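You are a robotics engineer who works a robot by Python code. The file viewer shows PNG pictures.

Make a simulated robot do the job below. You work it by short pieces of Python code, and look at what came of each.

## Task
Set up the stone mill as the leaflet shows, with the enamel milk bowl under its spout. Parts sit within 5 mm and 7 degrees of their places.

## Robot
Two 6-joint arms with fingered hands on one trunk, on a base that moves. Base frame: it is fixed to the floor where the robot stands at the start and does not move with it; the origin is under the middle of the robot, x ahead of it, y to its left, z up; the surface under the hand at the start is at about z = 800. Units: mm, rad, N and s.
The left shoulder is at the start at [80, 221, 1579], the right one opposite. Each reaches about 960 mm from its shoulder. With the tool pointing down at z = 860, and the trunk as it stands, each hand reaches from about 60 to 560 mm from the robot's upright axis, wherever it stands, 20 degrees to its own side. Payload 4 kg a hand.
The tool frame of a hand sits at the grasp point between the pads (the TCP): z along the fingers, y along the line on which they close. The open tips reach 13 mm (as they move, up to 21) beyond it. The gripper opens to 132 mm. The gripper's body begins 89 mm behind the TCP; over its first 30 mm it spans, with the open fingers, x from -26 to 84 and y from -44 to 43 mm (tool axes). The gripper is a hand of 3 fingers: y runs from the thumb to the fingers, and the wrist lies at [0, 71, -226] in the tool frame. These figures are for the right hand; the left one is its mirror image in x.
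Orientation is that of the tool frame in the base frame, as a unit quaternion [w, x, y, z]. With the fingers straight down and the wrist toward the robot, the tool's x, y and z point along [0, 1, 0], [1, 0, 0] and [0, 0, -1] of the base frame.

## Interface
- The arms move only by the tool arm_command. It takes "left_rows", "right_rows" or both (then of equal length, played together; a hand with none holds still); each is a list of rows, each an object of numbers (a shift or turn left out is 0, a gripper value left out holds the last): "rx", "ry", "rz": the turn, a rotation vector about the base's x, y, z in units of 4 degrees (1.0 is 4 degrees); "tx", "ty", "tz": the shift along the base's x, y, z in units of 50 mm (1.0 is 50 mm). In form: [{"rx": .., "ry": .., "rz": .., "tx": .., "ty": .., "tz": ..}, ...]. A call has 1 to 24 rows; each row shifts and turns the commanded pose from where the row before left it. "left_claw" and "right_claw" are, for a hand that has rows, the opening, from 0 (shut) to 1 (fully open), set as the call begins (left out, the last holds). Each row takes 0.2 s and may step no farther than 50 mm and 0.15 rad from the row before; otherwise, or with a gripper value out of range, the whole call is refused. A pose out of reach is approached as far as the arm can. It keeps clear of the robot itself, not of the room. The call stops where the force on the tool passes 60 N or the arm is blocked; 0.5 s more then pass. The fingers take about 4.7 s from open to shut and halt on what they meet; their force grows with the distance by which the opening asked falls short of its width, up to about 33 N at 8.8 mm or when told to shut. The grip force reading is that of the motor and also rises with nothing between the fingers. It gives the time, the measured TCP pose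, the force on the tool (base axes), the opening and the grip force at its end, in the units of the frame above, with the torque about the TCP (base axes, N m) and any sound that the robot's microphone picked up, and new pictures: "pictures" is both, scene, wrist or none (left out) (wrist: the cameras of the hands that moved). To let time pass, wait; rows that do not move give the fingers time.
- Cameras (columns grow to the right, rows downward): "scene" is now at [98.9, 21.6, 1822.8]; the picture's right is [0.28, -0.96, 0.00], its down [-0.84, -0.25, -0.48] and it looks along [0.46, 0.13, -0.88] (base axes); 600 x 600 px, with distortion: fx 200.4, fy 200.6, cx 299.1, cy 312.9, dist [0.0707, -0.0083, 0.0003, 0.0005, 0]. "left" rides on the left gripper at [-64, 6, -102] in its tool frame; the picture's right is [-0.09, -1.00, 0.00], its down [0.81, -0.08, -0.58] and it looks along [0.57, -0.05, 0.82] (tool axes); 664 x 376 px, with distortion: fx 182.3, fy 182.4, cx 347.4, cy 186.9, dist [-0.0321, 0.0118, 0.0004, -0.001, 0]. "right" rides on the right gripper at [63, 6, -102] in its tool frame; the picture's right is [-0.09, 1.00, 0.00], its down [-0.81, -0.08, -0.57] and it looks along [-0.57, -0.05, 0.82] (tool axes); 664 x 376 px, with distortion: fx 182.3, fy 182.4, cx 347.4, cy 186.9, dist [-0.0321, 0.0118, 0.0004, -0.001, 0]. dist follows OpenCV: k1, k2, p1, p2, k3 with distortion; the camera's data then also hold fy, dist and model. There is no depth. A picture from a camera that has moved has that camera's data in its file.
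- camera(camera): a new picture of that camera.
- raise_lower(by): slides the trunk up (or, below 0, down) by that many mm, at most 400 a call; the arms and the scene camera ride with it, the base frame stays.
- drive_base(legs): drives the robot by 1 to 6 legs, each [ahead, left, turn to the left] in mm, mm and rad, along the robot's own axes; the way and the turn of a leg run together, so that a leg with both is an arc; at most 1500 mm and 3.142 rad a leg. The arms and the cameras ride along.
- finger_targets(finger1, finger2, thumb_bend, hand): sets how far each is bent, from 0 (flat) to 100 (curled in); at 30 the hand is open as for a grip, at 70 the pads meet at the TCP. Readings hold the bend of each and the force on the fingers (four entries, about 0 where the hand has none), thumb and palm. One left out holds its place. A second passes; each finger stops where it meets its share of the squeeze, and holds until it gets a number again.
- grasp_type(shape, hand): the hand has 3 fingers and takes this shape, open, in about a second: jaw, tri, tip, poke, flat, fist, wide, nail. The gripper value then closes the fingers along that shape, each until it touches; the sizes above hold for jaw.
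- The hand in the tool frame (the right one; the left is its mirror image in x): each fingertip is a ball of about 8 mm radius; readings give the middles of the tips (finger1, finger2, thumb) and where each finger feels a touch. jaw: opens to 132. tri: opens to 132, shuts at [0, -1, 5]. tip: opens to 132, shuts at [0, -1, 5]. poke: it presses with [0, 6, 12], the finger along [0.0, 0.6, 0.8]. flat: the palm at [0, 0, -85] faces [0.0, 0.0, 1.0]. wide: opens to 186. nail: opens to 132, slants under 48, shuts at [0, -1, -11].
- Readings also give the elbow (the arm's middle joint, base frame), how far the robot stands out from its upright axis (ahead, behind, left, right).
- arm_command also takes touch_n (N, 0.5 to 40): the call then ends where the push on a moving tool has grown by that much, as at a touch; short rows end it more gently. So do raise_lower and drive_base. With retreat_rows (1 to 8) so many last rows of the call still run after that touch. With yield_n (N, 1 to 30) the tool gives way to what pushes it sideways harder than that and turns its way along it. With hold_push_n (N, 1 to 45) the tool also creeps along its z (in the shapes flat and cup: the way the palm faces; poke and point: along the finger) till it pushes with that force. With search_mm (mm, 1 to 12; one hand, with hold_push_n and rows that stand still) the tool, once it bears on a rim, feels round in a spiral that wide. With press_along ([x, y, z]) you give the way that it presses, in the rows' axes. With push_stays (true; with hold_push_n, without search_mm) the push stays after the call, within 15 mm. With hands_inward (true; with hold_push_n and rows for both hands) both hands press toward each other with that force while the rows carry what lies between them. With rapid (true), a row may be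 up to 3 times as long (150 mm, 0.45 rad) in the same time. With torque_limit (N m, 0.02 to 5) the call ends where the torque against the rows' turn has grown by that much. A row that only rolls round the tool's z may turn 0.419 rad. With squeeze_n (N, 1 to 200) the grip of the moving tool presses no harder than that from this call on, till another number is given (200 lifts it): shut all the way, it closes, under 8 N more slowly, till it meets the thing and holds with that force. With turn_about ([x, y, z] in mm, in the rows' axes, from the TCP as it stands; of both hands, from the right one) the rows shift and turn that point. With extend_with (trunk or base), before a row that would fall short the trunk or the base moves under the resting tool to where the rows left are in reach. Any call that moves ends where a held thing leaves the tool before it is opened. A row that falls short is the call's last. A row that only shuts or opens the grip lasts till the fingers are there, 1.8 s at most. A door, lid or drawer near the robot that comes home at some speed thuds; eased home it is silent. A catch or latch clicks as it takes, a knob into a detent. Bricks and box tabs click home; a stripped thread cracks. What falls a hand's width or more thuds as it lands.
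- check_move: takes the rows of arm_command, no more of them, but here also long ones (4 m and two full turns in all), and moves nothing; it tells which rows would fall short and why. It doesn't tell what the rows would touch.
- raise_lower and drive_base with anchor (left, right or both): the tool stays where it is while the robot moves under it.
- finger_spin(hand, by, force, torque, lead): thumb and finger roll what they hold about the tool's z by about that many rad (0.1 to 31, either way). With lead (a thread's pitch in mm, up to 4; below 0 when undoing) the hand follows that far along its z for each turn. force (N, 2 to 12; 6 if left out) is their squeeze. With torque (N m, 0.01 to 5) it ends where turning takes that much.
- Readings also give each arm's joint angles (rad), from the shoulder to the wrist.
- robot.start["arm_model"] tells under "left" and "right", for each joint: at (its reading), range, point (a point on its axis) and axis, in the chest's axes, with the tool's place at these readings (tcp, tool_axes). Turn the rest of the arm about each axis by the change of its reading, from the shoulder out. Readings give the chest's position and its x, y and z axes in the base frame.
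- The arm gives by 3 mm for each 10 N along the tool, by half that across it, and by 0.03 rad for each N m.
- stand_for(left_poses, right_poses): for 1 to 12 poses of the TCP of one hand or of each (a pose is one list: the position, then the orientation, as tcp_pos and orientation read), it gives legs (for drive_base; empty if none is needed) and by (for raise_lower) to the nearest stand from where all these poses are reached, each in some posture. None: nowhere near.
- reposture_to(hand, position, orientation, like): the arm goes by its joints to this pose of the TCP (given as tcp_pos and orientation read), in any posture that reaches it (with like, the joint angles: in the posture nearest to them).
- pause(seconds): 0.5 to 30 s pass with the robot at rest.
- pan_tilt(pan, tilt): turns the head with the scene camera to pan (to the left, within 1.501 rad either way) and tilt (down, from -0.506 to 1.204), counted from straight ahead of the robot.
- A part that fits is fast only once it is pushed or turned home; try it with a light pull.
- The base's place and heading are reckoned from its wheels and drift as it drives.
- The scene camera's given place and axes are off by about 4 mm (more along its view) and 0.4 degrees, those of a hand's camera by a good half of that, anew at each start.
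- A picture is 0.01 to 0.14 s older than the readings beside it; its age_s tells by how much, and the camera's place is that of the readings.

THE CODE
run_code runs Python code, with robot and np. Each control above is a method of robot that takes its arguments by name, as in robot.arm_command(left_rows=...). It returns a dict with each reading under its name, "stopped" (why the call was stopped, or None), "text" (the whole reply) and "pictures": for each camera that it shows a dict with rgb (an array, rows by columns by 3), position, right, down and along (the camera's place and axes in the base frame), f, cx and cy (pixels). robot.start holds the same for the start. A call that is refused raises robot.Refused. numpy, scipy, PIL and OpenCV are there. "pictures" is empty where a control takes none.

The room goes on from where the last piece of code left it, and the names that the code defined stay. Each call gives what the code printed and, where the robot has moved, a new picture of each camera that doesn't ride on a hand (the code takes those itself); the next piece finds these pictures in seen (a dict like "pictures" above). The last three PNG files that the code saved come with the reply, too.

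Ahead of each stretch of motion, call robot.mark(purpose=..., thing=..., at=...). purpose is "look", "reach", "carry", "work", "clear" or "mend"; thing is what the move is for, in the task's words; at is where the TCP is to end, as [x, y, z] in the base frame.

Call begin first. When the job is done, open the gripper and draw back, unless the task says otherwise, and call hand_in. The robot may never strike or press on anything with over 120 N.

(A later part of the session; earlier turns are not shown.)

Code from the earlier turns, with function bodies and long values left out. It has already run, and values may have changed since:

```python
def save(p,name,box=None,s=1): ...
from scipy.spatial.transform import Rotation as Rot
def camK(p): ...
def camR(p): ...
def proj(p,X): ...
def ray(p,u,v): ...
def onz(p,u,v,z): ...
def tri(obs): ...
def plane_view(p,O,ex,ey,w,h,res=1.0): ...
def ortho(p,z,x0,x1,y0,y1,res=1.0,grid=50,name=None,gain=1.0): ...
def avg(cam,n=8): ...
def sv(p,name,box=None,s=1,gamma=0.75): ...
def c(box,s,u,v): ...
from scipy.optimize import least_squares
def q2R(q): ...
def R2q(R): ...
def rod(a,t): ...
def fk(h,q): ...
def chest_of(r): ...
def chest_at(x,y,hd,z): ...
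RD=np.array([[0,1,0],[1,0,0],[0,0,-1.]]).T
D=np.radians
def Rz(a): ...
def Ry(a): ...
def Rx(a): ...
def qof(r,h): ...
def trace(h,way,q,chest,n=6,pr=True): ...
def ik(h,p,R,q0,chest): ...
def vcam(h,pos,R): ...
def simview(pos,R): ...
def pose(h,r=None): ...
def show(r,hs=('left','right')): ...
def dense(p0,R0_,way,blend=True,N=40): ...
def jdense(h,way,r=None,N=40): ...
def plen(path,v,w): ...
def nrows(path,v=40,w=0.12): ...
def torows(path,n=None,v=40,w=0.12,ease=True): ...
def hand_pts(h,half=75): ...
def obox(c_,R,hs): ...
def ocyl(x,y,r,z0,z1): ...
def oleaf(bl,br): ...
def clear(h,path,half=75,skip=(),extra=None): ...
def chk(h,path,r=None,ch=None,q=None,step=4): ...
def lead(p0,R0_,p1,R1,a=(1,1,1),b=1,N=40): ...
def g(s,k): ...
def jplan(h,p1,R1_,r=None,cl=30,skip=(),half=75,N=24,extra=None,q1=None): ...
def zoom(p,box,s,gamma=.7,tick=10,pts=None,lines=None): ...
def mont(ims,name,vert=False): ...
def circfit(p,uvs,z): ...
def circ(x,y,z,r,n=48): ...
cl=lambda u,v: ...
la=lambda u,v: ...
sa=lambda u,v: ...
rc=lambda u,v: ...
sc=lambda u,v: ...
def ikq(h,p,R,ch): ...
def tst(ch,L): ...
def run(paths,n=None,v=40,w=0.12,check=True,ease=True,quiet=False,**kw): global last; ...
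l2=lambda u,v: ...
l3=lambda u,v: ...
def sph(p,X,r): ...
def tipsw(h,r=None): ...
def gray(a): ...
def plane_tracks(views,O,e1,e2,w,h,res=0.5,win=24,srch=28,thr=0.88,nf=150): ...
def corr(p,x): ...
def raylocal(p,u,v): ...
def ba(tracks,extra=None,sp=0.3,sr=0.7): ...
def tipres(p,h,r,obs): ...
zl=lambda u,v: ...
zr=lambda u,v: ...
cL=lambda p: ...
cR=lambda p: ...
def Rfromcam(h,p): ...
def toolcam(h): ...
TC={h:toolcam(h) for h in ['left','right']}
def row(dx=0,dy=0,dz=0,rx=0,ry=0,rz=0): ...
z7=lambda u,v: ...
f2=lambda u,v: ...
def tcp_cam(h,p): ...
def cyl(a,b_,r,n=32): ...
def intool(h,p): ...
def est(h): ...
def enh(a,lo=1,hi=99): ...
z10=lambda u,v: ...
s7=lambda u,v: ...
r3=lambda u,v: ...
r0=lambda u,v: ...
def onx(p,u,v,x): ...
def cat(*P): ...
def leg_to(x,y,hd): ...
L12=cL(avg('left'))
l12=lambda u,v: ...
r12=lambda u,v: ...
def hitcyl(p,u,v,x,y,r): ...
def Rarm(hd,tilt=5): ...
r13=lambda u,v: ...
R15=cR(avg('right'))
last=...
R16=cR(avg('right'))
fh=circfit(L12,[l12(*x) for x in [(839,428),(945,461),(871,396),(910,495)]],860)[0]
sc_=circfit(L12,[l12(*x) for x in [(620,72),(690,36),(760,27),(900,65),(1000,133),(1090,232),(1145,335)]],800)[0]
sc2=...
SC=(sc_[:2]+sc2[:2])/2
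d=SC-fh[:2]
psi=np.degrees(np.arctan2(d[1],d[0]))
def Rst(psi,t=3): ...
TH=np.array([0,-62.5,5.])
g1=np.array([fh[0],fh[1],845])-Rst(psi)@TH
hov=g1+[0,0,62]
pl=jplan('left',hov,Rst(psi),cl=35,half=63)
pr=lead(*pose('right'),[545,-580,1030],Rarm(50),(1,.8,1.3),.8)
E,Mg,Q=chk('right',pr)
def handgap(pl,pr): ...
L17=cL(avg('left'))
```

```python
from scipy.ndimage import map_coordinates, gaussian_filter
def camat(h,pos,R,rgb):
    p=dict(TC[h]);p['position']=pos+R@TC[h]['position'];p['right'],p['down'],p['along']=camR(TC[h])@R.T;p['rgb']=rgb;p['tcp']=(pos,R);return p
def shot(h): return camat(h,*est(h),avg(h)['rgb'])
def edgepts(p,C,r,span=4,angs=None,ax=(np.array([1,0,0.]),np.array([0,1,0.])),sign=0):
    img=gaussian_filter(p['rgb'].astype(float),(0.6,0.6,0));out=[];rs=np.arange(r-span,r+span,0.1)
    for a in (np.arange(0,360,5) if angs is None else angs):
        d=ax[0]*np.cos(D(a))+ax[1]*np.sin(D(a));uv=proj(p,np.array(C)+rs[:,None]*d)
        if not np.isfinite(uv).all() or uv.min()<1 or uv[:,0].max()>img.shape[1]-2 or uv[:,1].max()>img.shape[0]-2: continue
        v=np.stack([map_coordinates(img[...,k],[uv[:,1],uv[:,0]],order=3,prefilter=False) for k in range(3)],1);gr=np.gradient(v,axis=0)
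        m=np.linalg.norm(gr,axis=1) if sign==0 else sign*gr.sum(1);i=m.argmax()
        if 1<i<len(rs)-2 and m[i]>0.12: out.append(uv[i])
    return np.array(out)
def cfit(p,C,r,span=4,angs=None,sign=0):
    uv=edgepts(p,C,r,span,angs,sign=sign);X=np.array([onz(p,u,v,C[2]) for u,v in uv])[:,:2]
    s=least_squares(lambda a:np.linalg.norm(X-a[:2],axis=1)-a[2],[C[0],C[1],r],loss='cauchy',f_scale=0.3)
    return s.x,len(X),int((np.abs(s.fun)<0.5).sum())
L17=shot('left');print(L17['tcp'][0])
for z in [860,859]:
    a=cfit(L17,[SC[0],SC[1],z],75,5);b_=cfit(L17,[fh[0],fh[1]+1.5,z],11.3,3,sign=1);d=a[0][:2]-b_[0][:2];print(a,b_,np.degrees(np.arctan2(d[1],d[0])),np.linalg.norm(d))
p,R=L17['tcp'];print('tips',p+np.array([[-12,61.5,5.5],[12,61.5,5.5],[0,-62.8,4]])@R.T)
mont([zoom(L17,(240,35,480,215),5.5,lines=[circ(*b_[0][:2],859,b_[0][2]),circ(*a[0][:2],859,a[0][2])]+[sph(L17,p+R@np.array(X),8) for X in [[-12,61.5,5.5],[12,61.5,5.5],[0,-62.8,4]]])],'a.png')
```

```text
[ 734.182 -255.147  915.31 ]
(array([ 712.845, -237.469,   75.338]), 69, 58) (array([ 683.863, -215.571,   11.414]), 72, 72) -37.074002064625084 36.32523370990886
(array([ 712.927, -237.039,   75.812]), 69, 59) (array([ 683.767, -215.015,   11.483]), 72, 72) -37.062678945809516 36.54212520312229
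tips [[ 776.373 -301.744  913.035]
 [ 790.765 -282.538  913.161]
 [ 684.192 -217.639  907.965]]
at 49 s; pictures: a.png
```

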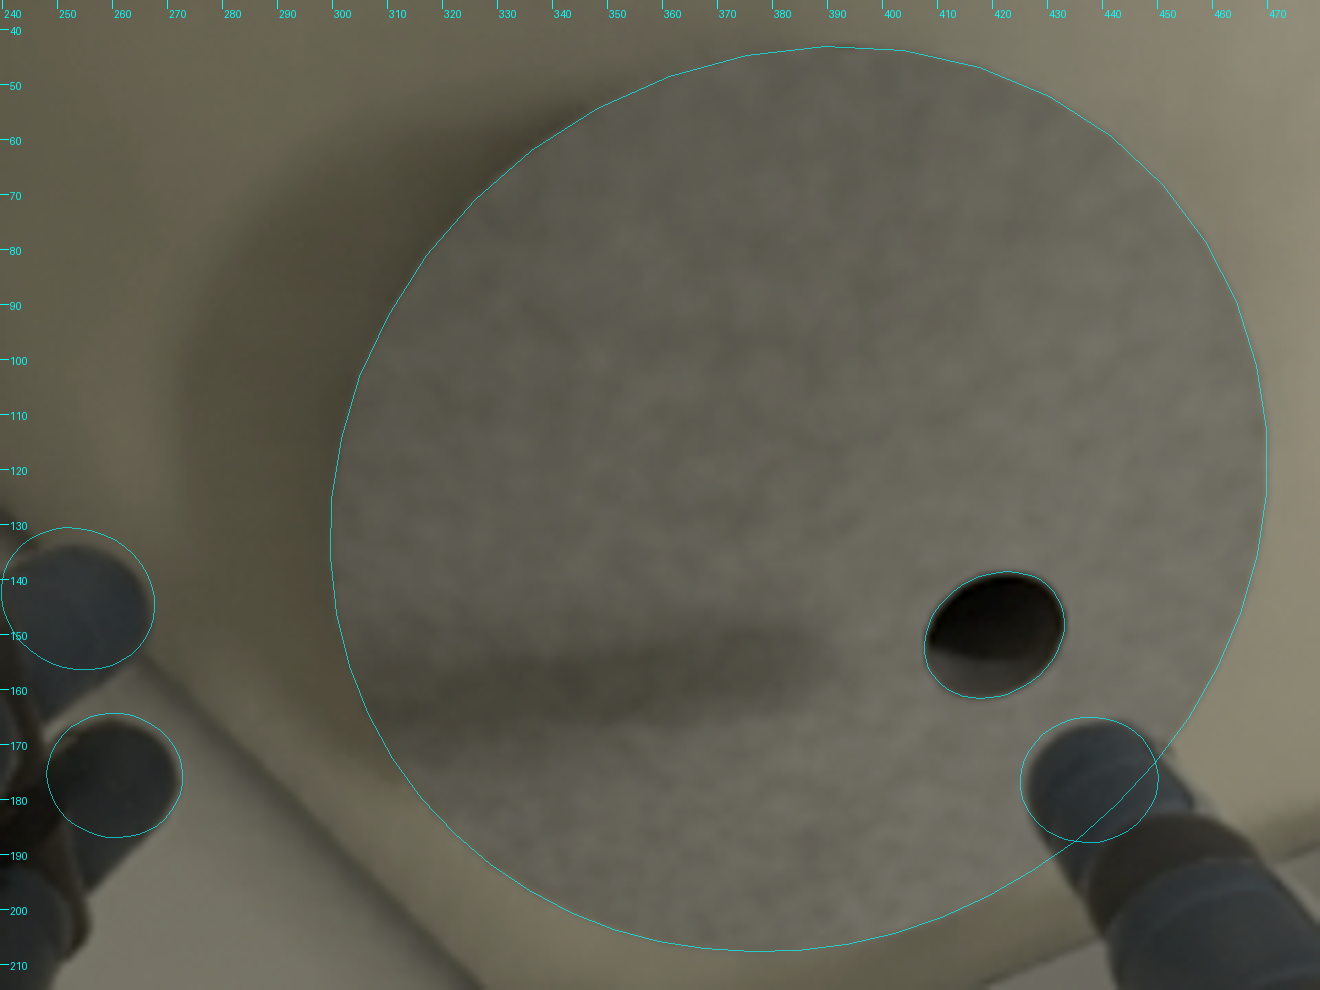

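```python
last=robot.arm_command(left_rows=[row(0.2,0.8,-8),row(0.1,0.7,-8)]);show(last,['left'])
last=robot.raise_lower(by=-46,touch_n=6);show(last,['left'])
L18=shot('left');p,R=L18['tcp'];print(p,'tips',p+np.array([[-12,61.5,5.5],[12,61.5,5.5],[0,-62.8,4]])@R.T)
a=cfit(L18,[712.8,-237.5,860],75,4);print(a)
mont([zoom(L18,(230,30,530,280),4.5,lines=[circ(683.9,-215.6,860,11.4),circ(*a[0][:2],860,a[0][2])])],'a.png')
```

```text
t 50.8 stopped: None | base [113.1, -376.2, -0.011] chest [117.1, -376.4, 1518.7] | sound []
  left [ 734.4 -254.4  899.5] z [ 0.046 -0.029 -0.999] y [ 0.799 -0.599  0.054] F [0.4, 0.1, -0.5] T [-0.02, 0.0, 0.0] w 108.0 gf 0.1 ff [0.0, 0.0, 0.1, 0.0, 0.1, 0.0] tips [[-12.1, 60.6, 4.9], [11.9, 62.0, 6.4], [0.1, -63.3, 3.5]] q [-0.215  0.735  0.541 -0.262 -1.864 -0.414]
  extra {'right_touch': [[12.5, 15.0, 5.1], [-10.9, 15.0, 4.8], [0.3, -15.3, 3.4]], "left joints allow a turn about the tool's z of": [2.443, -3.491], 'stops so far': 1}
t 54.3 stopped: None | base [113.1, -376.2, -0.011] chest [119.0, -376.4, 1473.6] | sound []
  left [ 734.4 -255.   853.8] z [ 0.046 -0.029 -0.999] y [ 0.799 -0.599  0.054] F [-0.6, -0.2, 0.2] T [0.0, -0.03, 0.01] w 108.0 gf 0.2 ff [0.1, 0.0, 0.0, 0.1, 0.0, 0.0] tips [[-12.1, 60.6, 4.9], [11.9, 62.0, 6.4], [0.1, -63.3, 3.5]] q [-0.215  0.737  0.538 -0.262 -1.864 -0.414]
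  extra {'right_touch': [[11.8, 15.0, 5.4], [-11.0, 15.6, 4.8], [0.2, -14.6, 3.9]], 'stops so far': 1}
[ 734.676 -254.396  853.089] tips [[ 776.851 -301.006  850.778]
 [ 791.249 -281.805  850.897]
 [ 684.692 -216.871  845.785]]
(array([ 713.132, -237.957,   75.629]), 64, 56)
at 54 s; pictures: scene, a.png
```

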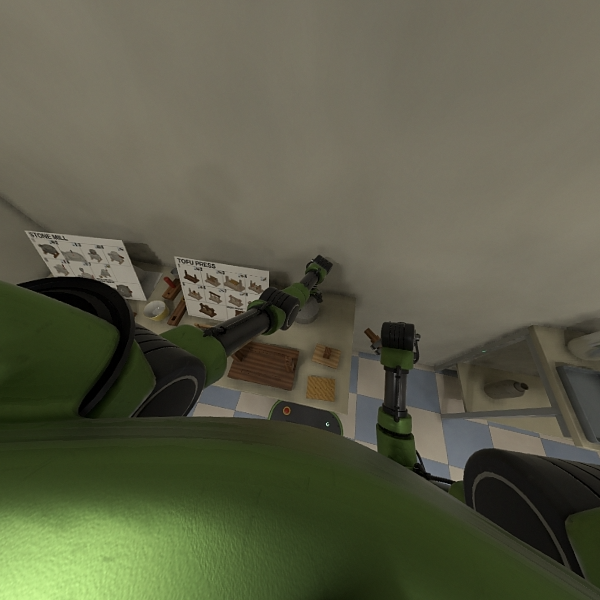

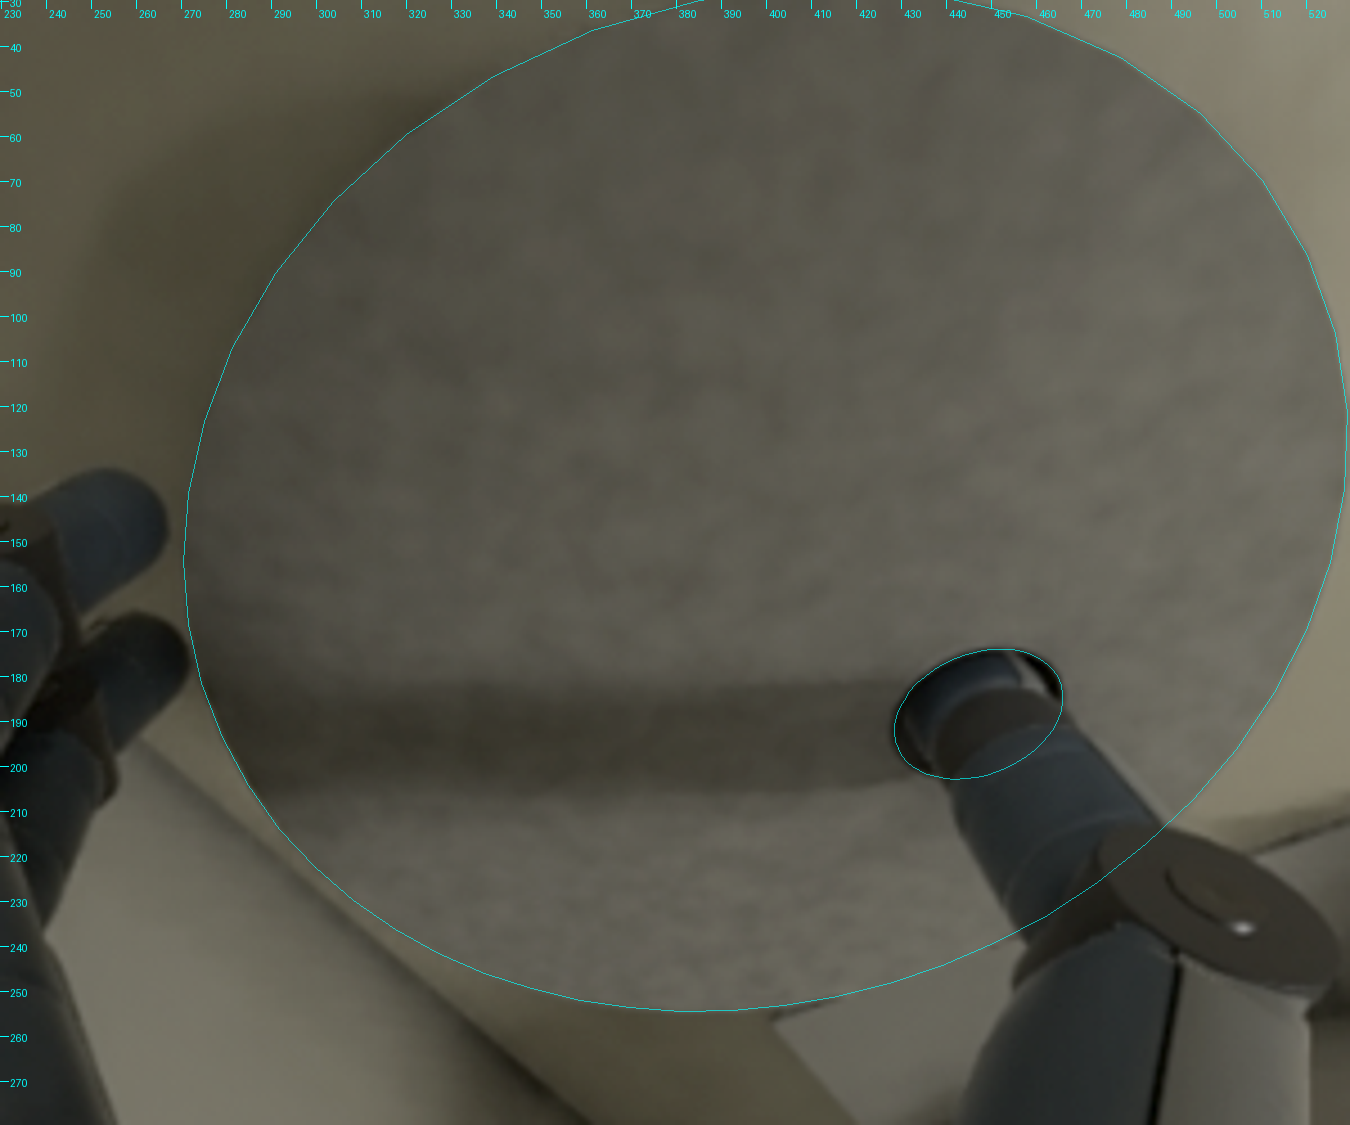

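```python
last=robot.arm_command(left_rows=[row(-1.1,1.4,-2)]+[row()]*4,left_claw=0,squeeze_n=200);show(last)
L19=shot('left');p,R=L19['tcp'];print(p)
a=cfit(L19,[712.8,-237.5,860.5],75,4);print(a)
mont([zoom(L19,(230,20,540,280),4.4,lines=[circ(683.9,-215.6,860,11.4),circ(*a[0][:2],860.5,a[0][2])])],'a.png')
```

```text
t 55.8 stopped: None | base [113.1, -376.1, -0.011] chest [118.7, -376.1, 1473.6] | sound []
  left [ 732.5 -251.2  850.9] z [ 0.044 -0.025 -0.999] y [ 0.8   -0.598  0.05 ] F [-3.0, 2.1, -0.4] T [0.0, -0.03, 0.06] w 91.0 gf 33.4 ff [17.4, 14.8, 0.0, 0.0, 35.5, 0.0] tips [[-12.6, 54.8, 4.8], [12.5, 54.9, 5.8], [-0.3, -53.9, 3.7]] q [-0.213  0.735  0.532 -0.262 -1.859 -0.412]
  right [ 544.6 -580.7  986.5] z [ 0.057  0.072 -0.996] y [-0.762  0.648  0.004] F [1.3, 0.2, -0.5] T [-0.03, 0.03, 0.0] w 26.9 gf 21.4 ff [10.5, 10.1, 0.0, 0.0, 20.8, 0.0] tips [[12.1, 21.5, 5.7], [-12.5, 20.1, 5.3], [0.5, -20.7, 3.1]] q [-0.178 -0.199  2.218 -0.463 -1.48  -2.325]
  extra {'left_mean force': [-0.96, 0.83, 0.15], 'left_touch': [[-12.0, 49.4, 5.7], [9.8, 49.9, 5.0], [0.0, -48.8, 4.1]], 'right_mean force': [0.1, 0.15, -0.31], 'right_touch': [[11.6, 15.0, 4.6], [-11.5, 14.8, 5.1], [0.5, -15.6, 3.4]], "left joints allow a turn about the tool's z of": [2.443, -3.491], 'stops so far': 1}
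[ 732.79  -252.006  851.07 ]
(array([ 712.993, -237.253,   75.755]), 67, 57)
at 56 s; pictures: scene, a.png
```

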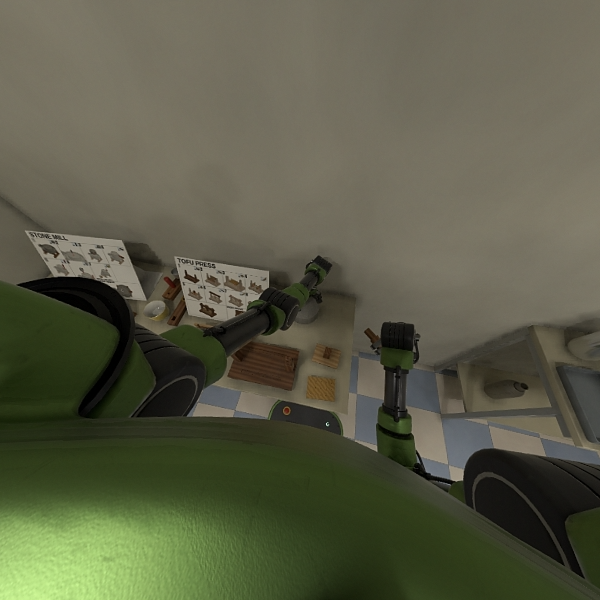

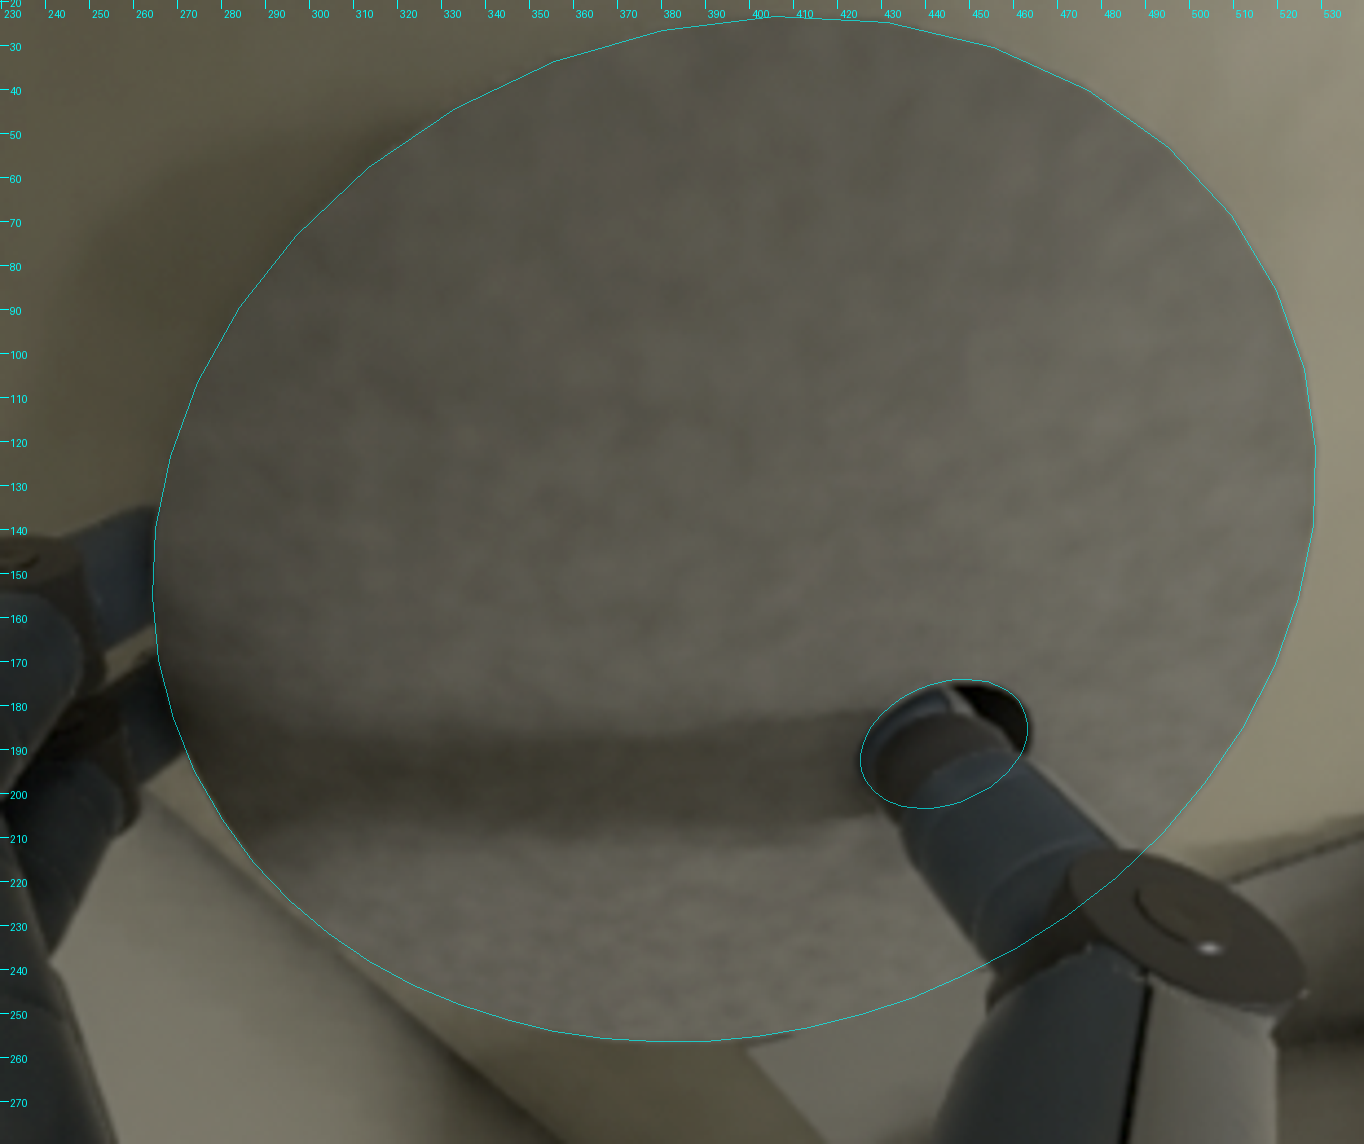

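```python
robot.mark(purpose='carry',thing='upper millstone',at=[372,640,988])
last=robot.arm_command(left_rows=[row(0,0,d) for d in [2,3,3,3,3,3,3]]+[row(),row(),row()]);show(last,['left'])
L20=shot('left');p,R=L20['tcp'];print(p)
T19=intool('left',L19);p19,R19=L19['tcp']
ctool=[(np.array(circ(*a[0][:2],860.5,a[0][2]))-p19)@R19,(np.array(circ(683.9,-215.6,860,11.4))-p19)@R19]
mont([zoom(intool('left',L20),(230,10,540,280),4.3,lines=ctool)],'a.png')
```

```text
t 57.9 stopped: None | base [113.1, -376.2, -0.011] chest [121.0, -376.1, 1472.6] | sound []
  left [ 733.4 -252.3  870.3] z [ 0.051 -0.035 -0.998] y [ 0.798 -0.599  0.062] F [-0.6, -0.5, -25.7] T [-0.26, -0.36, -0.05] w 91.4 gf 32.5 ff [17.8, 16.3, 0.0, 0.0, 37.6, 0.1] tips [[-12.6, 54.8, 4.8], [12.5, 54.9, 5.8], [-0.3, -53.9, 3.7]] q [-0.211  0.663  0.733 -0.269 -1.97  -0.449]
  extra {'left_mean force': [0.2, 0.04, -24.79], 'left_touch': [[-10.4, 50.7, 6.0], [9.9, 50.1, 5.3], [0.4, -48.5, 2.0]], 'right_mean force': [0.19, 0.13, -0.54], 'right_touch': [[11.8, 15.1, 4.8], [-10.7, 15.2, 5.4], [-0.7, -15.0, 4.3]], "left joints allow a turn about the tool's z of": [2.443, -3.491], 'stops so far': 1}
[ 733.952 -252.679  869.93 ]
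at 58 s; pictures: scene, a.png
```

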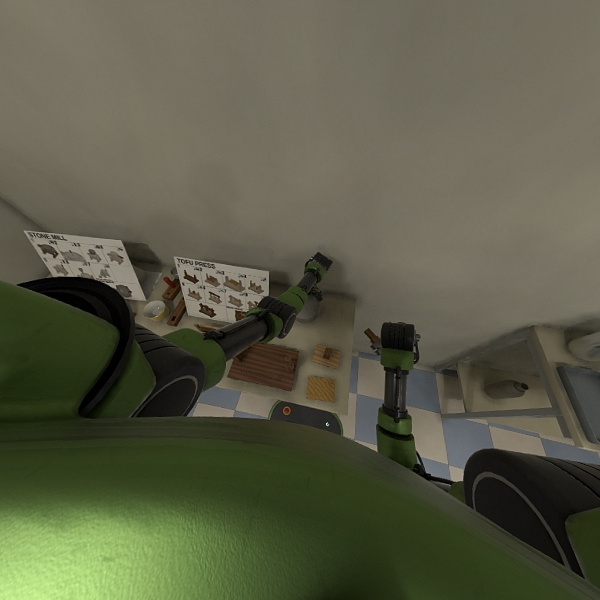

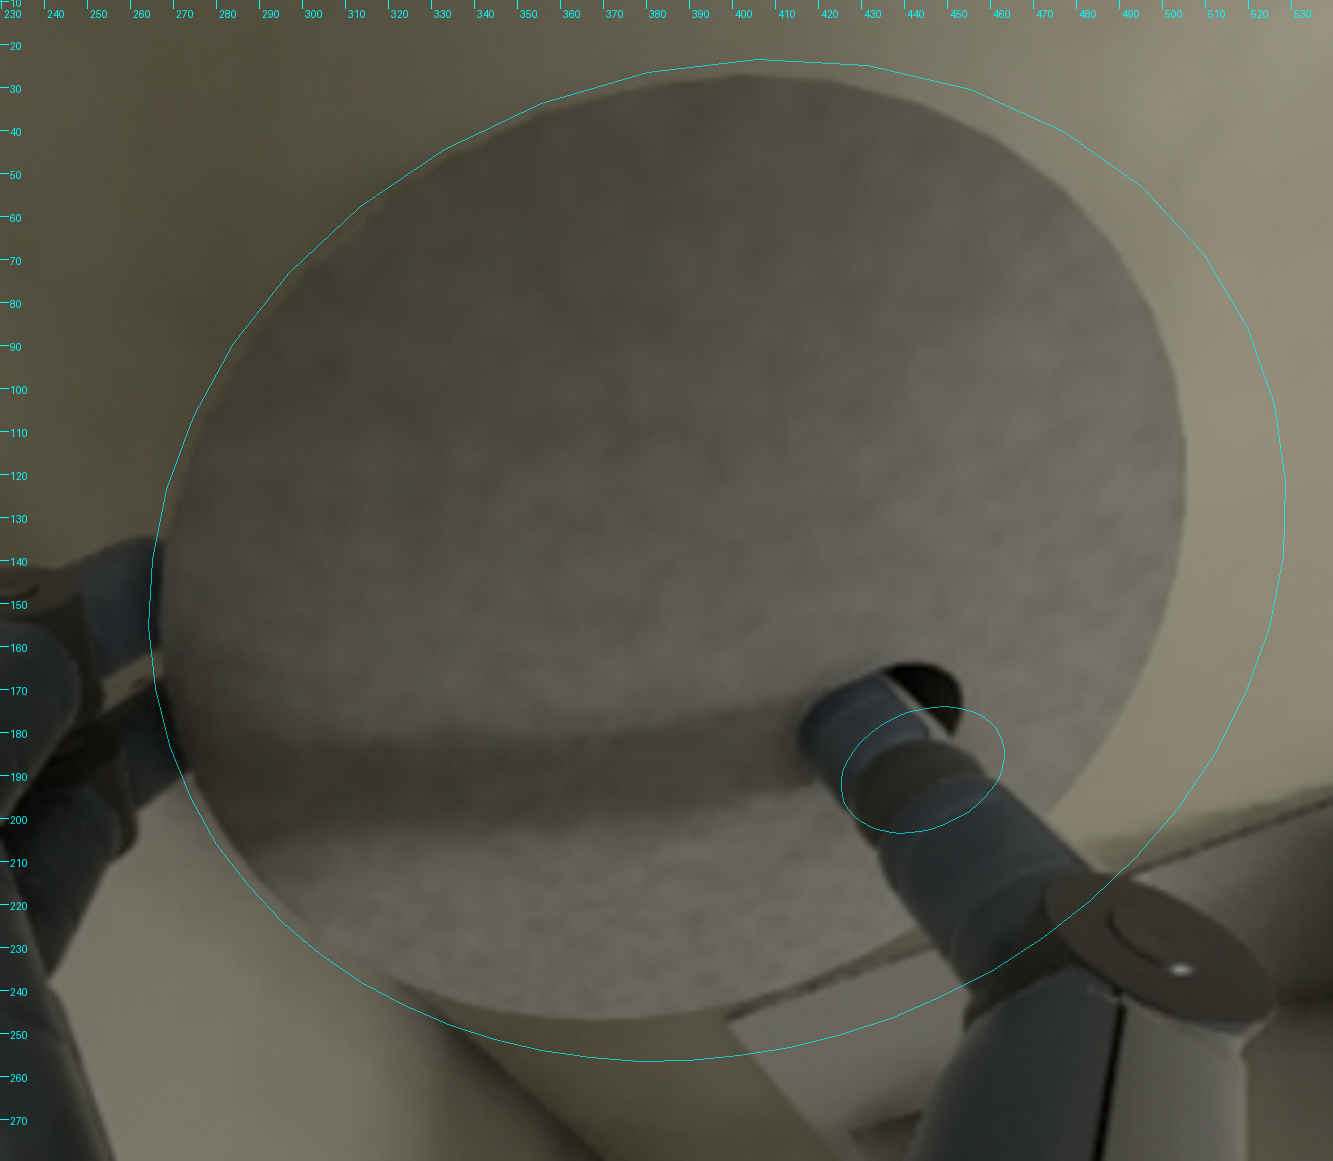

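```python
def stonefit(p,C,psi,tilt=(0,0),RS=75.3,span=4,it=3,hole=True,angs=None,hangs=None):
    x=np.r_[C,tilt,psi].astype(float)
    def fr(x): return Rot.from_rotvec(D([x[3],x[4],0])).as_matrix()@Rz(x[5])
    for k in range(it):
        F=fr(x);ax=(F[:,0],F[:,1]);sp=span if k==0 else 2
        e1=edgepts(p,x[:3],RS,sp,np.arange(0,360,3) if angs is None else angs,ax)
        e2=edgepts(p,x[:3]-36.2*F[:,0],11.35,min(sp,3),hangs,ax,sign=1) if hole else []
        d1=np.array([ray(p,*e) for e in e1]);d2=np.array([ray(p,*e) for e in e2]).reshape(-1,3)
        def f(x):
            F=fr(x);n=F[:,2];o=p['position'];out=[]
            for d,cc,r in [(d1,x[:3],RS),(d2,x[:3]-36.2*F[:,0],11.35)]:
                X=o+d*(((x[:3]-o)@n)/(d@n))[:,None];out.append(np.linalg.norm(X-cc,axis=1)-r)
            return np.r_[out[0],out[1],(x[5]-psi)*0.01]
        s=least_squares(f,x,loss='cauchy',f_scale=0.3);x=s.x
    F=fr(x);t=np.linspace(0,2*np.pi,60)
    lines=[[x[:3]+F@[RS*np.cos(a),RS*np.sin(a),0] for a in t],[x[:3]+F@[-36.2+11.35*np.cos(a),11.35*np.sin(a),0] for a in t]]
    return x,F,lines,(len(e1),len(e2),int((np.abs(s.fun)<.4).sum()))
x19,F19,ln,n=stonefit(L19,[713,-237.3,861],-37);print(x19,n)
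zz=lambda u,v:c((230,10),4.3,u,v)
d1=np.array([ray(L20,*zz(*e)) for e in [(745,73),(1000,140),(1140,290),(1187,470),(1150,660),(1060,800),(860,965),(620,1020),(400,978),(230,835),(160,640),(210,400),(380,195),(560,105)]])
d2=np.array([ray(L20,*zz(*e)) for e in [(798,735),(835,688),(912,662),(962,695)]])
def f(x):
    F=Rot.from_rotvec(D([x[3],x[4],0])).as_matrix()@Rz(x[5]);n=F[:,2];o=L20['position'];out=[]
    for d,cc,r in [(d1,x[:3],75.3),(d2,x[:3]-36.2*F[:,0],11.35)]:
        X=o+d*(((x[:3]-o)@n)/(d@n))[:,None];out.append(np.linalg.norm(X-cc,axis=1)-r)
    return np.concatenate(out)
x=least_squares(f,[713,-237,870,0,0,-37]).x;print(x)
x20,F20,ln,n=stonefit(L20,x[:3],x[5],x[3:5],span=2);print(x20,n)
print('far bottom edge',x20[:3]+F20@[-75,0,-60],'near bottom edge',x20[:3]+F20@[75,0,-60])
for (x_,F_,L_) in [(x19,F19,L19),(x20,F20,L20)]:
    p,R=L_['tcp'];print((p+np.array(last['left_fingertips'])@R.T-x_[:3])@F_)
r=robot.camera(camera='left');print(r['text'][:400]);L21=dict(L20);L21['rgb']=r['pictures']['left']['rgb']
mont([zoom(L21,(230,10,540,280),4.3,lines=ln)],'a.png')
R20=shot('right');sv(R20,'r.png',None,2)
```

```text
[ 712.863 -237.708  860.986    0.107    0.007  -36.88 ] (105, 54, 131)
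[ 714.916 -239.451  868.947   -1.692   -4.631  -37.25 ]
[ 713.751 -238.043  869.67    -4.125   -5.91   -36.92 ] (111, 39, 139)
far bottom edge [ 660.448 -197.637  800.741] near bottom edge [ 779.398 -287.064  819.547]
[[ 79.528 -11.997 -11.874]
 [ 79.64   13.107 -12.765]
 [-29.101   0.149 -16.394]]
[[ 79.164 -12.133 -11.191]
 [ 79.174  12.965 -12.243]
 [-29.248   0.072  -3.068]]
taken
at 58 s; pictures: a.png, r.png
```

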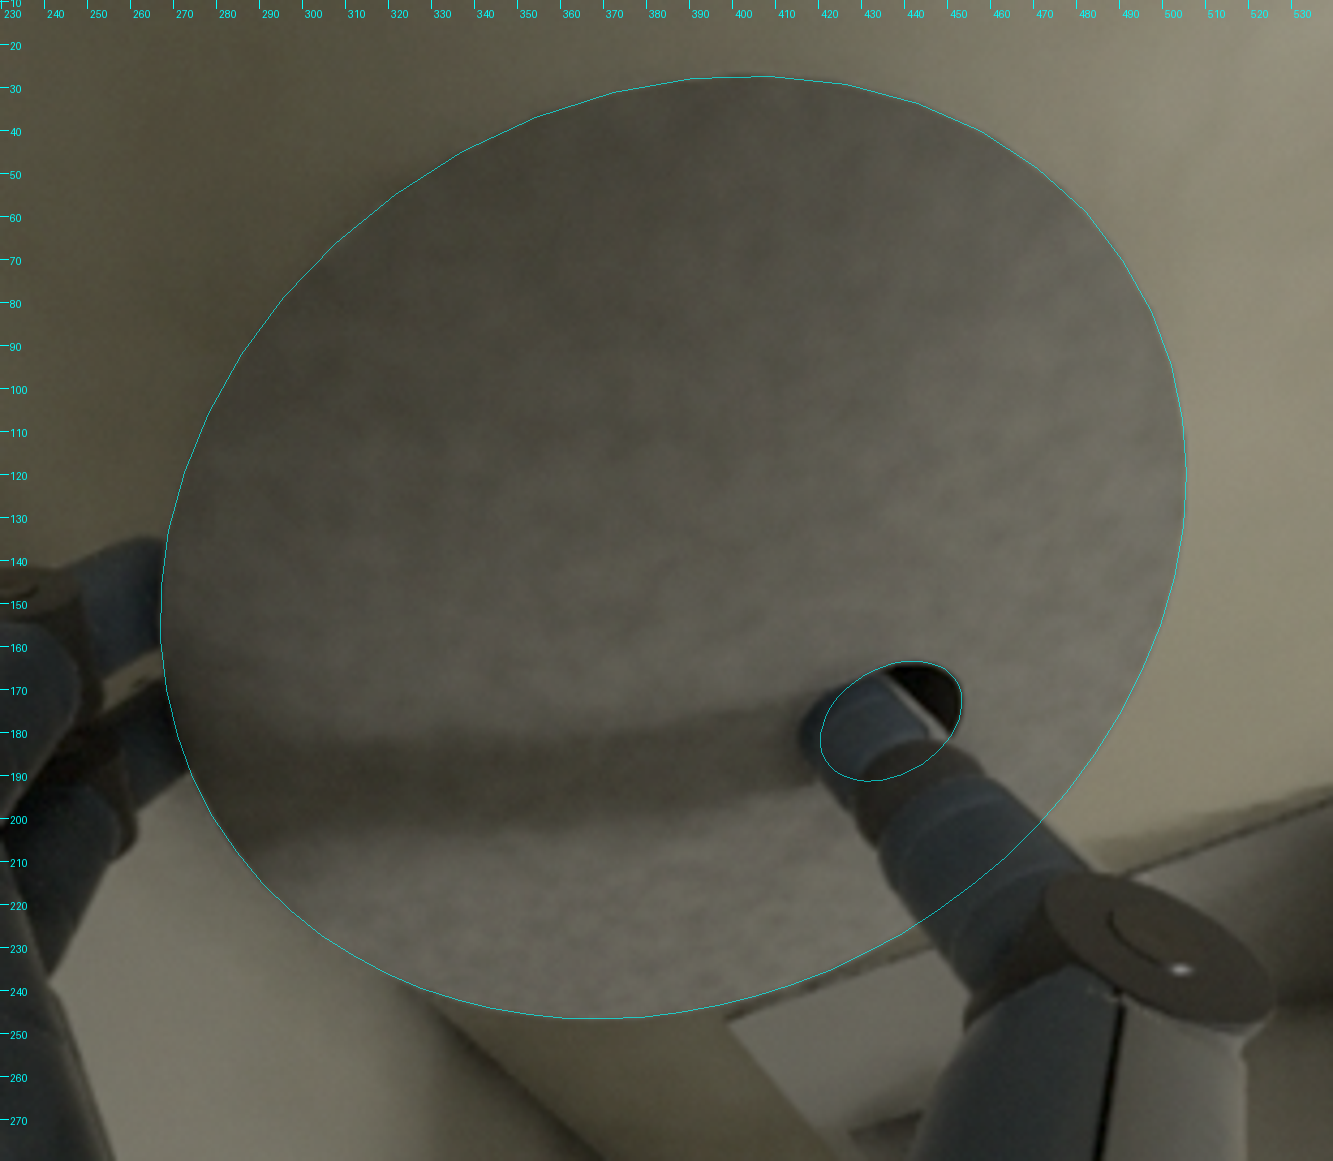

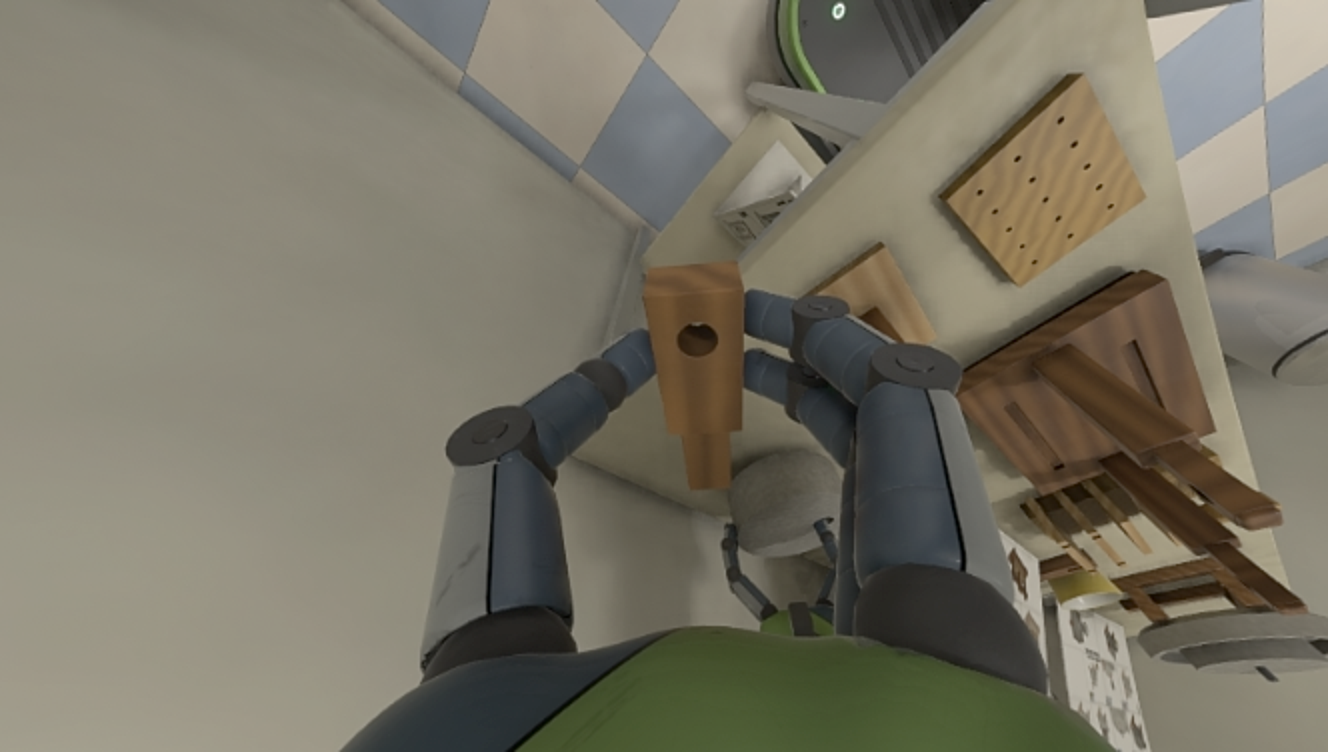

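```python
p20,R20_=L20['tcp'];E0=x20[:3]+F20@[-75.3,0,-60]
relp=F20.T@(p20-E0);relR=F20.T@R20_
th0=np.degrees(np.arcsin(F20[2,0]));ps0=np.degrees(np.arctan2(F20[1,0],F20[0,0]));dF=(Rz(ps0)@Ry(-th0)).T@F20
C0=E0+Rz(ps0)@[75.3,0,0];print(th0,ps0,C0,Rot.from_matrix(dF).as_rotvec())
def dragpath(C1,ps1,kp=1,kr=1,kt=1,N=48,dn=1.6):
    ps=[];Rs=[]
    for s in np.linspace(0,1,N+1):
        psi=ps0+(ps1-ps0)*g(s,kr);th=th0*(1-g(s,kt));C=C0+np.r_[(np.array(C1)-C0[:2])*g(s,kp),0]
        F=Rz(psi)@Ry(-th)@dF;E=C-Rz(psi)@[75.3,0,0]
        ps.append(E+F@relp-[0,0,dn*min(1,s*30)]);Rs.append(F@relR)
    return ps,Rs
for C1,kp,kr,kt in [((645,-290),1,1,1),((650,-285),1.5,1,1),((650,-285),1.8,1,1.3),((655,-280),1.5,.8,1.5)]:
    pl=dragpath(C1,-87,kp,kr,kt);E,Mg,Q=chk('left',pl);print(E.max(),Mg,Q[-1],clear('left',pl,half=55,skip=['stone','table']),nrows(pl,20,.06))
ch=chest_of(last)
def Rhook(ps,ga=45): return Rz(ps+90)@Rx(ga)@Rz(90)@RD
print(Rhook(-90))
for C,z,chh in [((650,-285),800,ch),((650,-285),850,ch),((540,-290),1000,(ch[0]+[0,0,108],ch[1])),((372,663),1000,chest_at(-25,600,0,1582)),((372,663),936,chest_at(-25,600,0,1582)),((372,663),1000,chest_at(-40,540,0,1582))]:
    print(C,z,tst(chh,[('L','left',[C[0]-3,C[1]+61,z+51],93),('R','right',[C[0]+3,C[1]-57,z+47],Rhook(-87))]))
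```

```text
7.202323971592994 -36.935816904005854 [ 720.398 -242.708  800.703] [ 0.004 -0.     0.   ]
0.0 [0.06 0.06 0.06 0.05 0.05 0.05 0.06 0.06 0.07 0.08 0.09 0.11 0.13] [-0.478  0.379  1.125 -0.671 -1.881 -1.111] {} 16
0.0 [0.06 0.08 0.09 0.09 0.09 0.09 0.09 0.09 0.1  0.11 0.11 0.13 0.14] [-0.465  0.386  1.115 -0.675 -1.87  -1.12 ] {} 16
0.0 [0.06 0.08 0.09 0.09 0.1  0.1  0.1  0.1  0.11 0.11 0.12 0.13 0.14] [-0.465  0.386  1.115 -0.675 -1.87  -1.12 ] {} 16
0.0 [0.06 0.08 0.08 0.09 0.09 0.1  0.11 0.12 0.13 0.14 0.14 0.15 0.15] [-0.452  0.393  1.104 -0.678 -1.859 -1.128] {} 16
[[-1.     0.     0.   ]
 [ 0.     0.707  0.707]
 [ 0.     0.707 -0.707]]
(650, -285) 800 L:0.42 R:0.55
(650, -285) 850 L:0.34 R:0.40
(540, -290) 1000 L:X258 R:0.21
(372, 663) 1000 L:X236 R:0.20
(372, 663) 936 L:0.41 R:0.39
(372, 663) 1000 L:X258 R:0.22
at 58 s; pictures: none, as the robot has not moved
```

```python
def ikq(h,p,R,ch):
    d=ch[1].T@(np.array(p,float)-ch[0])-[75,220 if h=='left' else -220,0];az=np.arctan2(d[1],d[0])*(1 if h=='left' else -1)
    return min((ik(h,p,R,np.array([az,.2,1.6,-.6*s,-1.4,-1.6*s]),ch) for s in (1,-1)),key=lambda r:r[1])
L_=[((540,-290),1000,(ch[0]+[0,0,108],ch[1])),((600,-290),1000,(ch[0]+[0,0,108],ch[1])),((650,-290),1000,(ch[0]+[0,0,108],ch[1]))]
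for st_ in [(-25,600,0),(-25,520,0),(-25,450,0),(-90,600,0),(-90,520,0),(-90,450,0),(-20,380,0)]:
    L_+=[((372,663),1000,chest_at(*st_,1582)),((372,663),965,chest_at(*st_,1582))]
for C,z,chh in L_:
    print(C,z,np.round(chh[0]),tst(chh,[('L','left',[C[0]-3,C[1]+61,z+51],93),('R','right',[C[0]+3,C[1]-57,z+47],Rhook(-87))]))
mont([zoom(R20,(460,120,664,350),6)],'a.png')
```

```text
(540, -290) 1000 [ 121. -376. 1581.] L:0.22 R:0.21
(600, -290) 1000 [ 121. -376. 1581.] L:0.23 R:0.23
(650, -290) 1000 [ 121. -376. 1581.] L:0.26 R:0.28
(372, 663) 1000 [ -21.  600. 1582.] L:0.28 R:0.20
(372, 663) 965 [ -21.  600. 1582.] L:0.36 R:0.30
(372, 663) 1000 [ -21.  520. 1582.] L:0.12 R:0.23
(372, 663) 965 [ -21.  520. 1582.] L:0.19 R:0.33
(372, 663) 1000 [ -21.  450. 1582.] L:X4 R:0.26
(372, 663) 965 [ -21.  450. 1582.] L:0.06 R:0.36
(372, 663) 1000 [ -86.  600. 1582.] L:0.27 R:0.22
(372, 663) 965 [ -86.  600. 1582.] L:0.35 R:0.32
(372, 663) 1000 [ -86.  520. 1582.] L:0.14 R:0.25
(372, 663) 965 [ -86.  520. 1582.] L:0.22 R:0.35
(372, 663) 1000 [ -86.  450. 1582.] L:0.03 R:0.29
(372, 663) 965 [ -86.  450. 1582.] L:0.11 R:0.39
(372, 663) 1000 [ -16.  380. 1582.] L:X33 R:0.30
(372, 663) 965 [ -16.  380. 1582.] L:X14 R:0.40
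at 58 s; pictures: a.png
```

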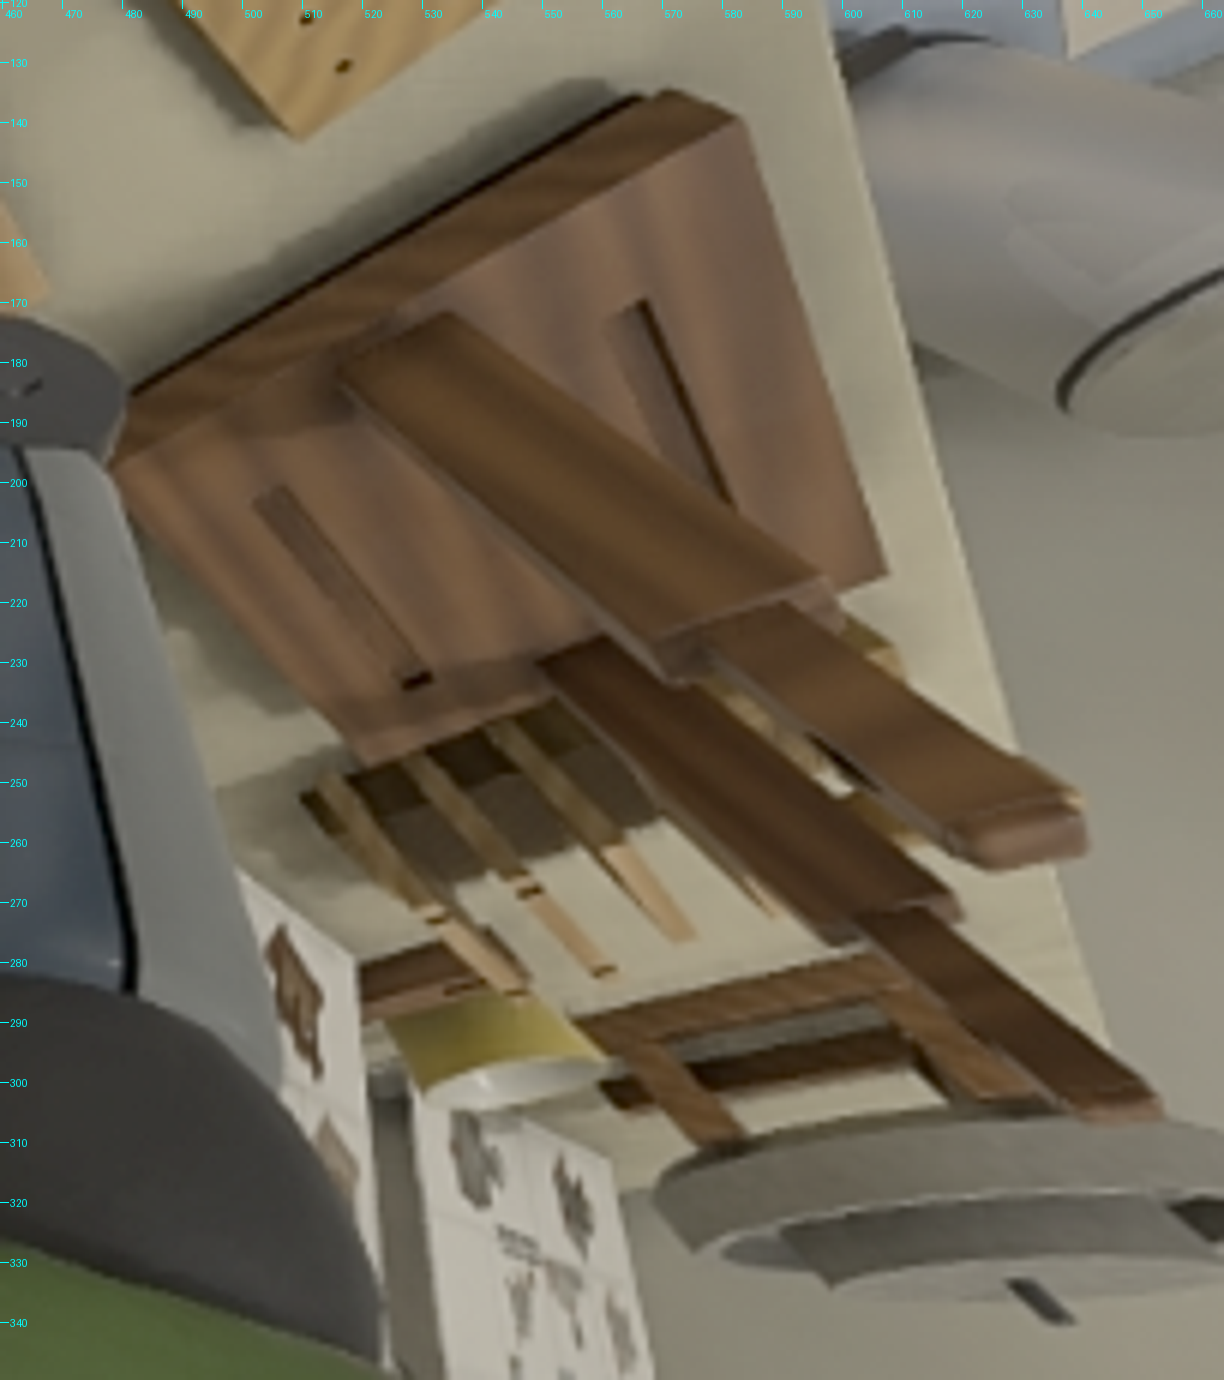

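```python
pl=dragpath((650,-285),-87,1.3,1,1)
robot.mark(purpose='mend',thing='upper millstone',at=[float(x) for x in np.round(pl[0][-1])])
run({'left':pl},n=18,v=20,w=.06)
L22=shot('left');x22,F22,ln,n=stonefit(L22,[650,-285,861],-87,span=5);print(x22,n,L22['tcp'][0],pl[0][-1])
p,R=L22['tcp'];print((p+np.array(last['left_fingertips'])@R.T-x22[:3])@F22)
mont([zoom(L22,(150,0,600,300),3,lines=ln,tick=20)],'a.png')
```

```text
t 61.9 stopped: None | base [113.1, -376.2, -0.011] chest [120.5, -376.1, 1471.9] | sound []
  left [ 649.5 -309.8  860.2] z [-0.01   0.076 -0.997] y [ 0.052 -0.996 -0.076] F [1.0, 0.1, -22.1] T [-0.38, -0.02, 0.05] w 91.5 gf 32.9 ff [18.1, 16.7, 0.0, 0.1, 35.7, 0.1] tips [[-12.2, 55.8, 5.0], [12.5, 54.9, 5.8], [-0.3, -53.9, 3.7]] q [-0.473  0.384  1.126 -0.681 -1.892 -1.127]
  extra {'left_touch': [[-11.7, 50.6, 6.1], [10.4, 49.6, 6.5], [0.5, -47.6, 2.3]], 'right_touch': [[12.2, 15.0, 5.2], [-11.2, 14.5, 5.0], [-0.7, -14.7, 4.2]], "left joints allow a turn about the tool's z of": [1.745, -0.175], 'stops so far': 1}
[ 648.489 -285.672  861.963    0.088    0.128  -86.728] (111, 38, 137) [ 649.945 -310.141  859.415] [ 651.471 -309.735  856.233]
[[ 79.724 -12.491 -11.56 ]
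 [ 78.909  12.211 -12.391]
 [-29.511   0.074  -2.22 ]]
at 62 s; pictures: scene, a.png
```

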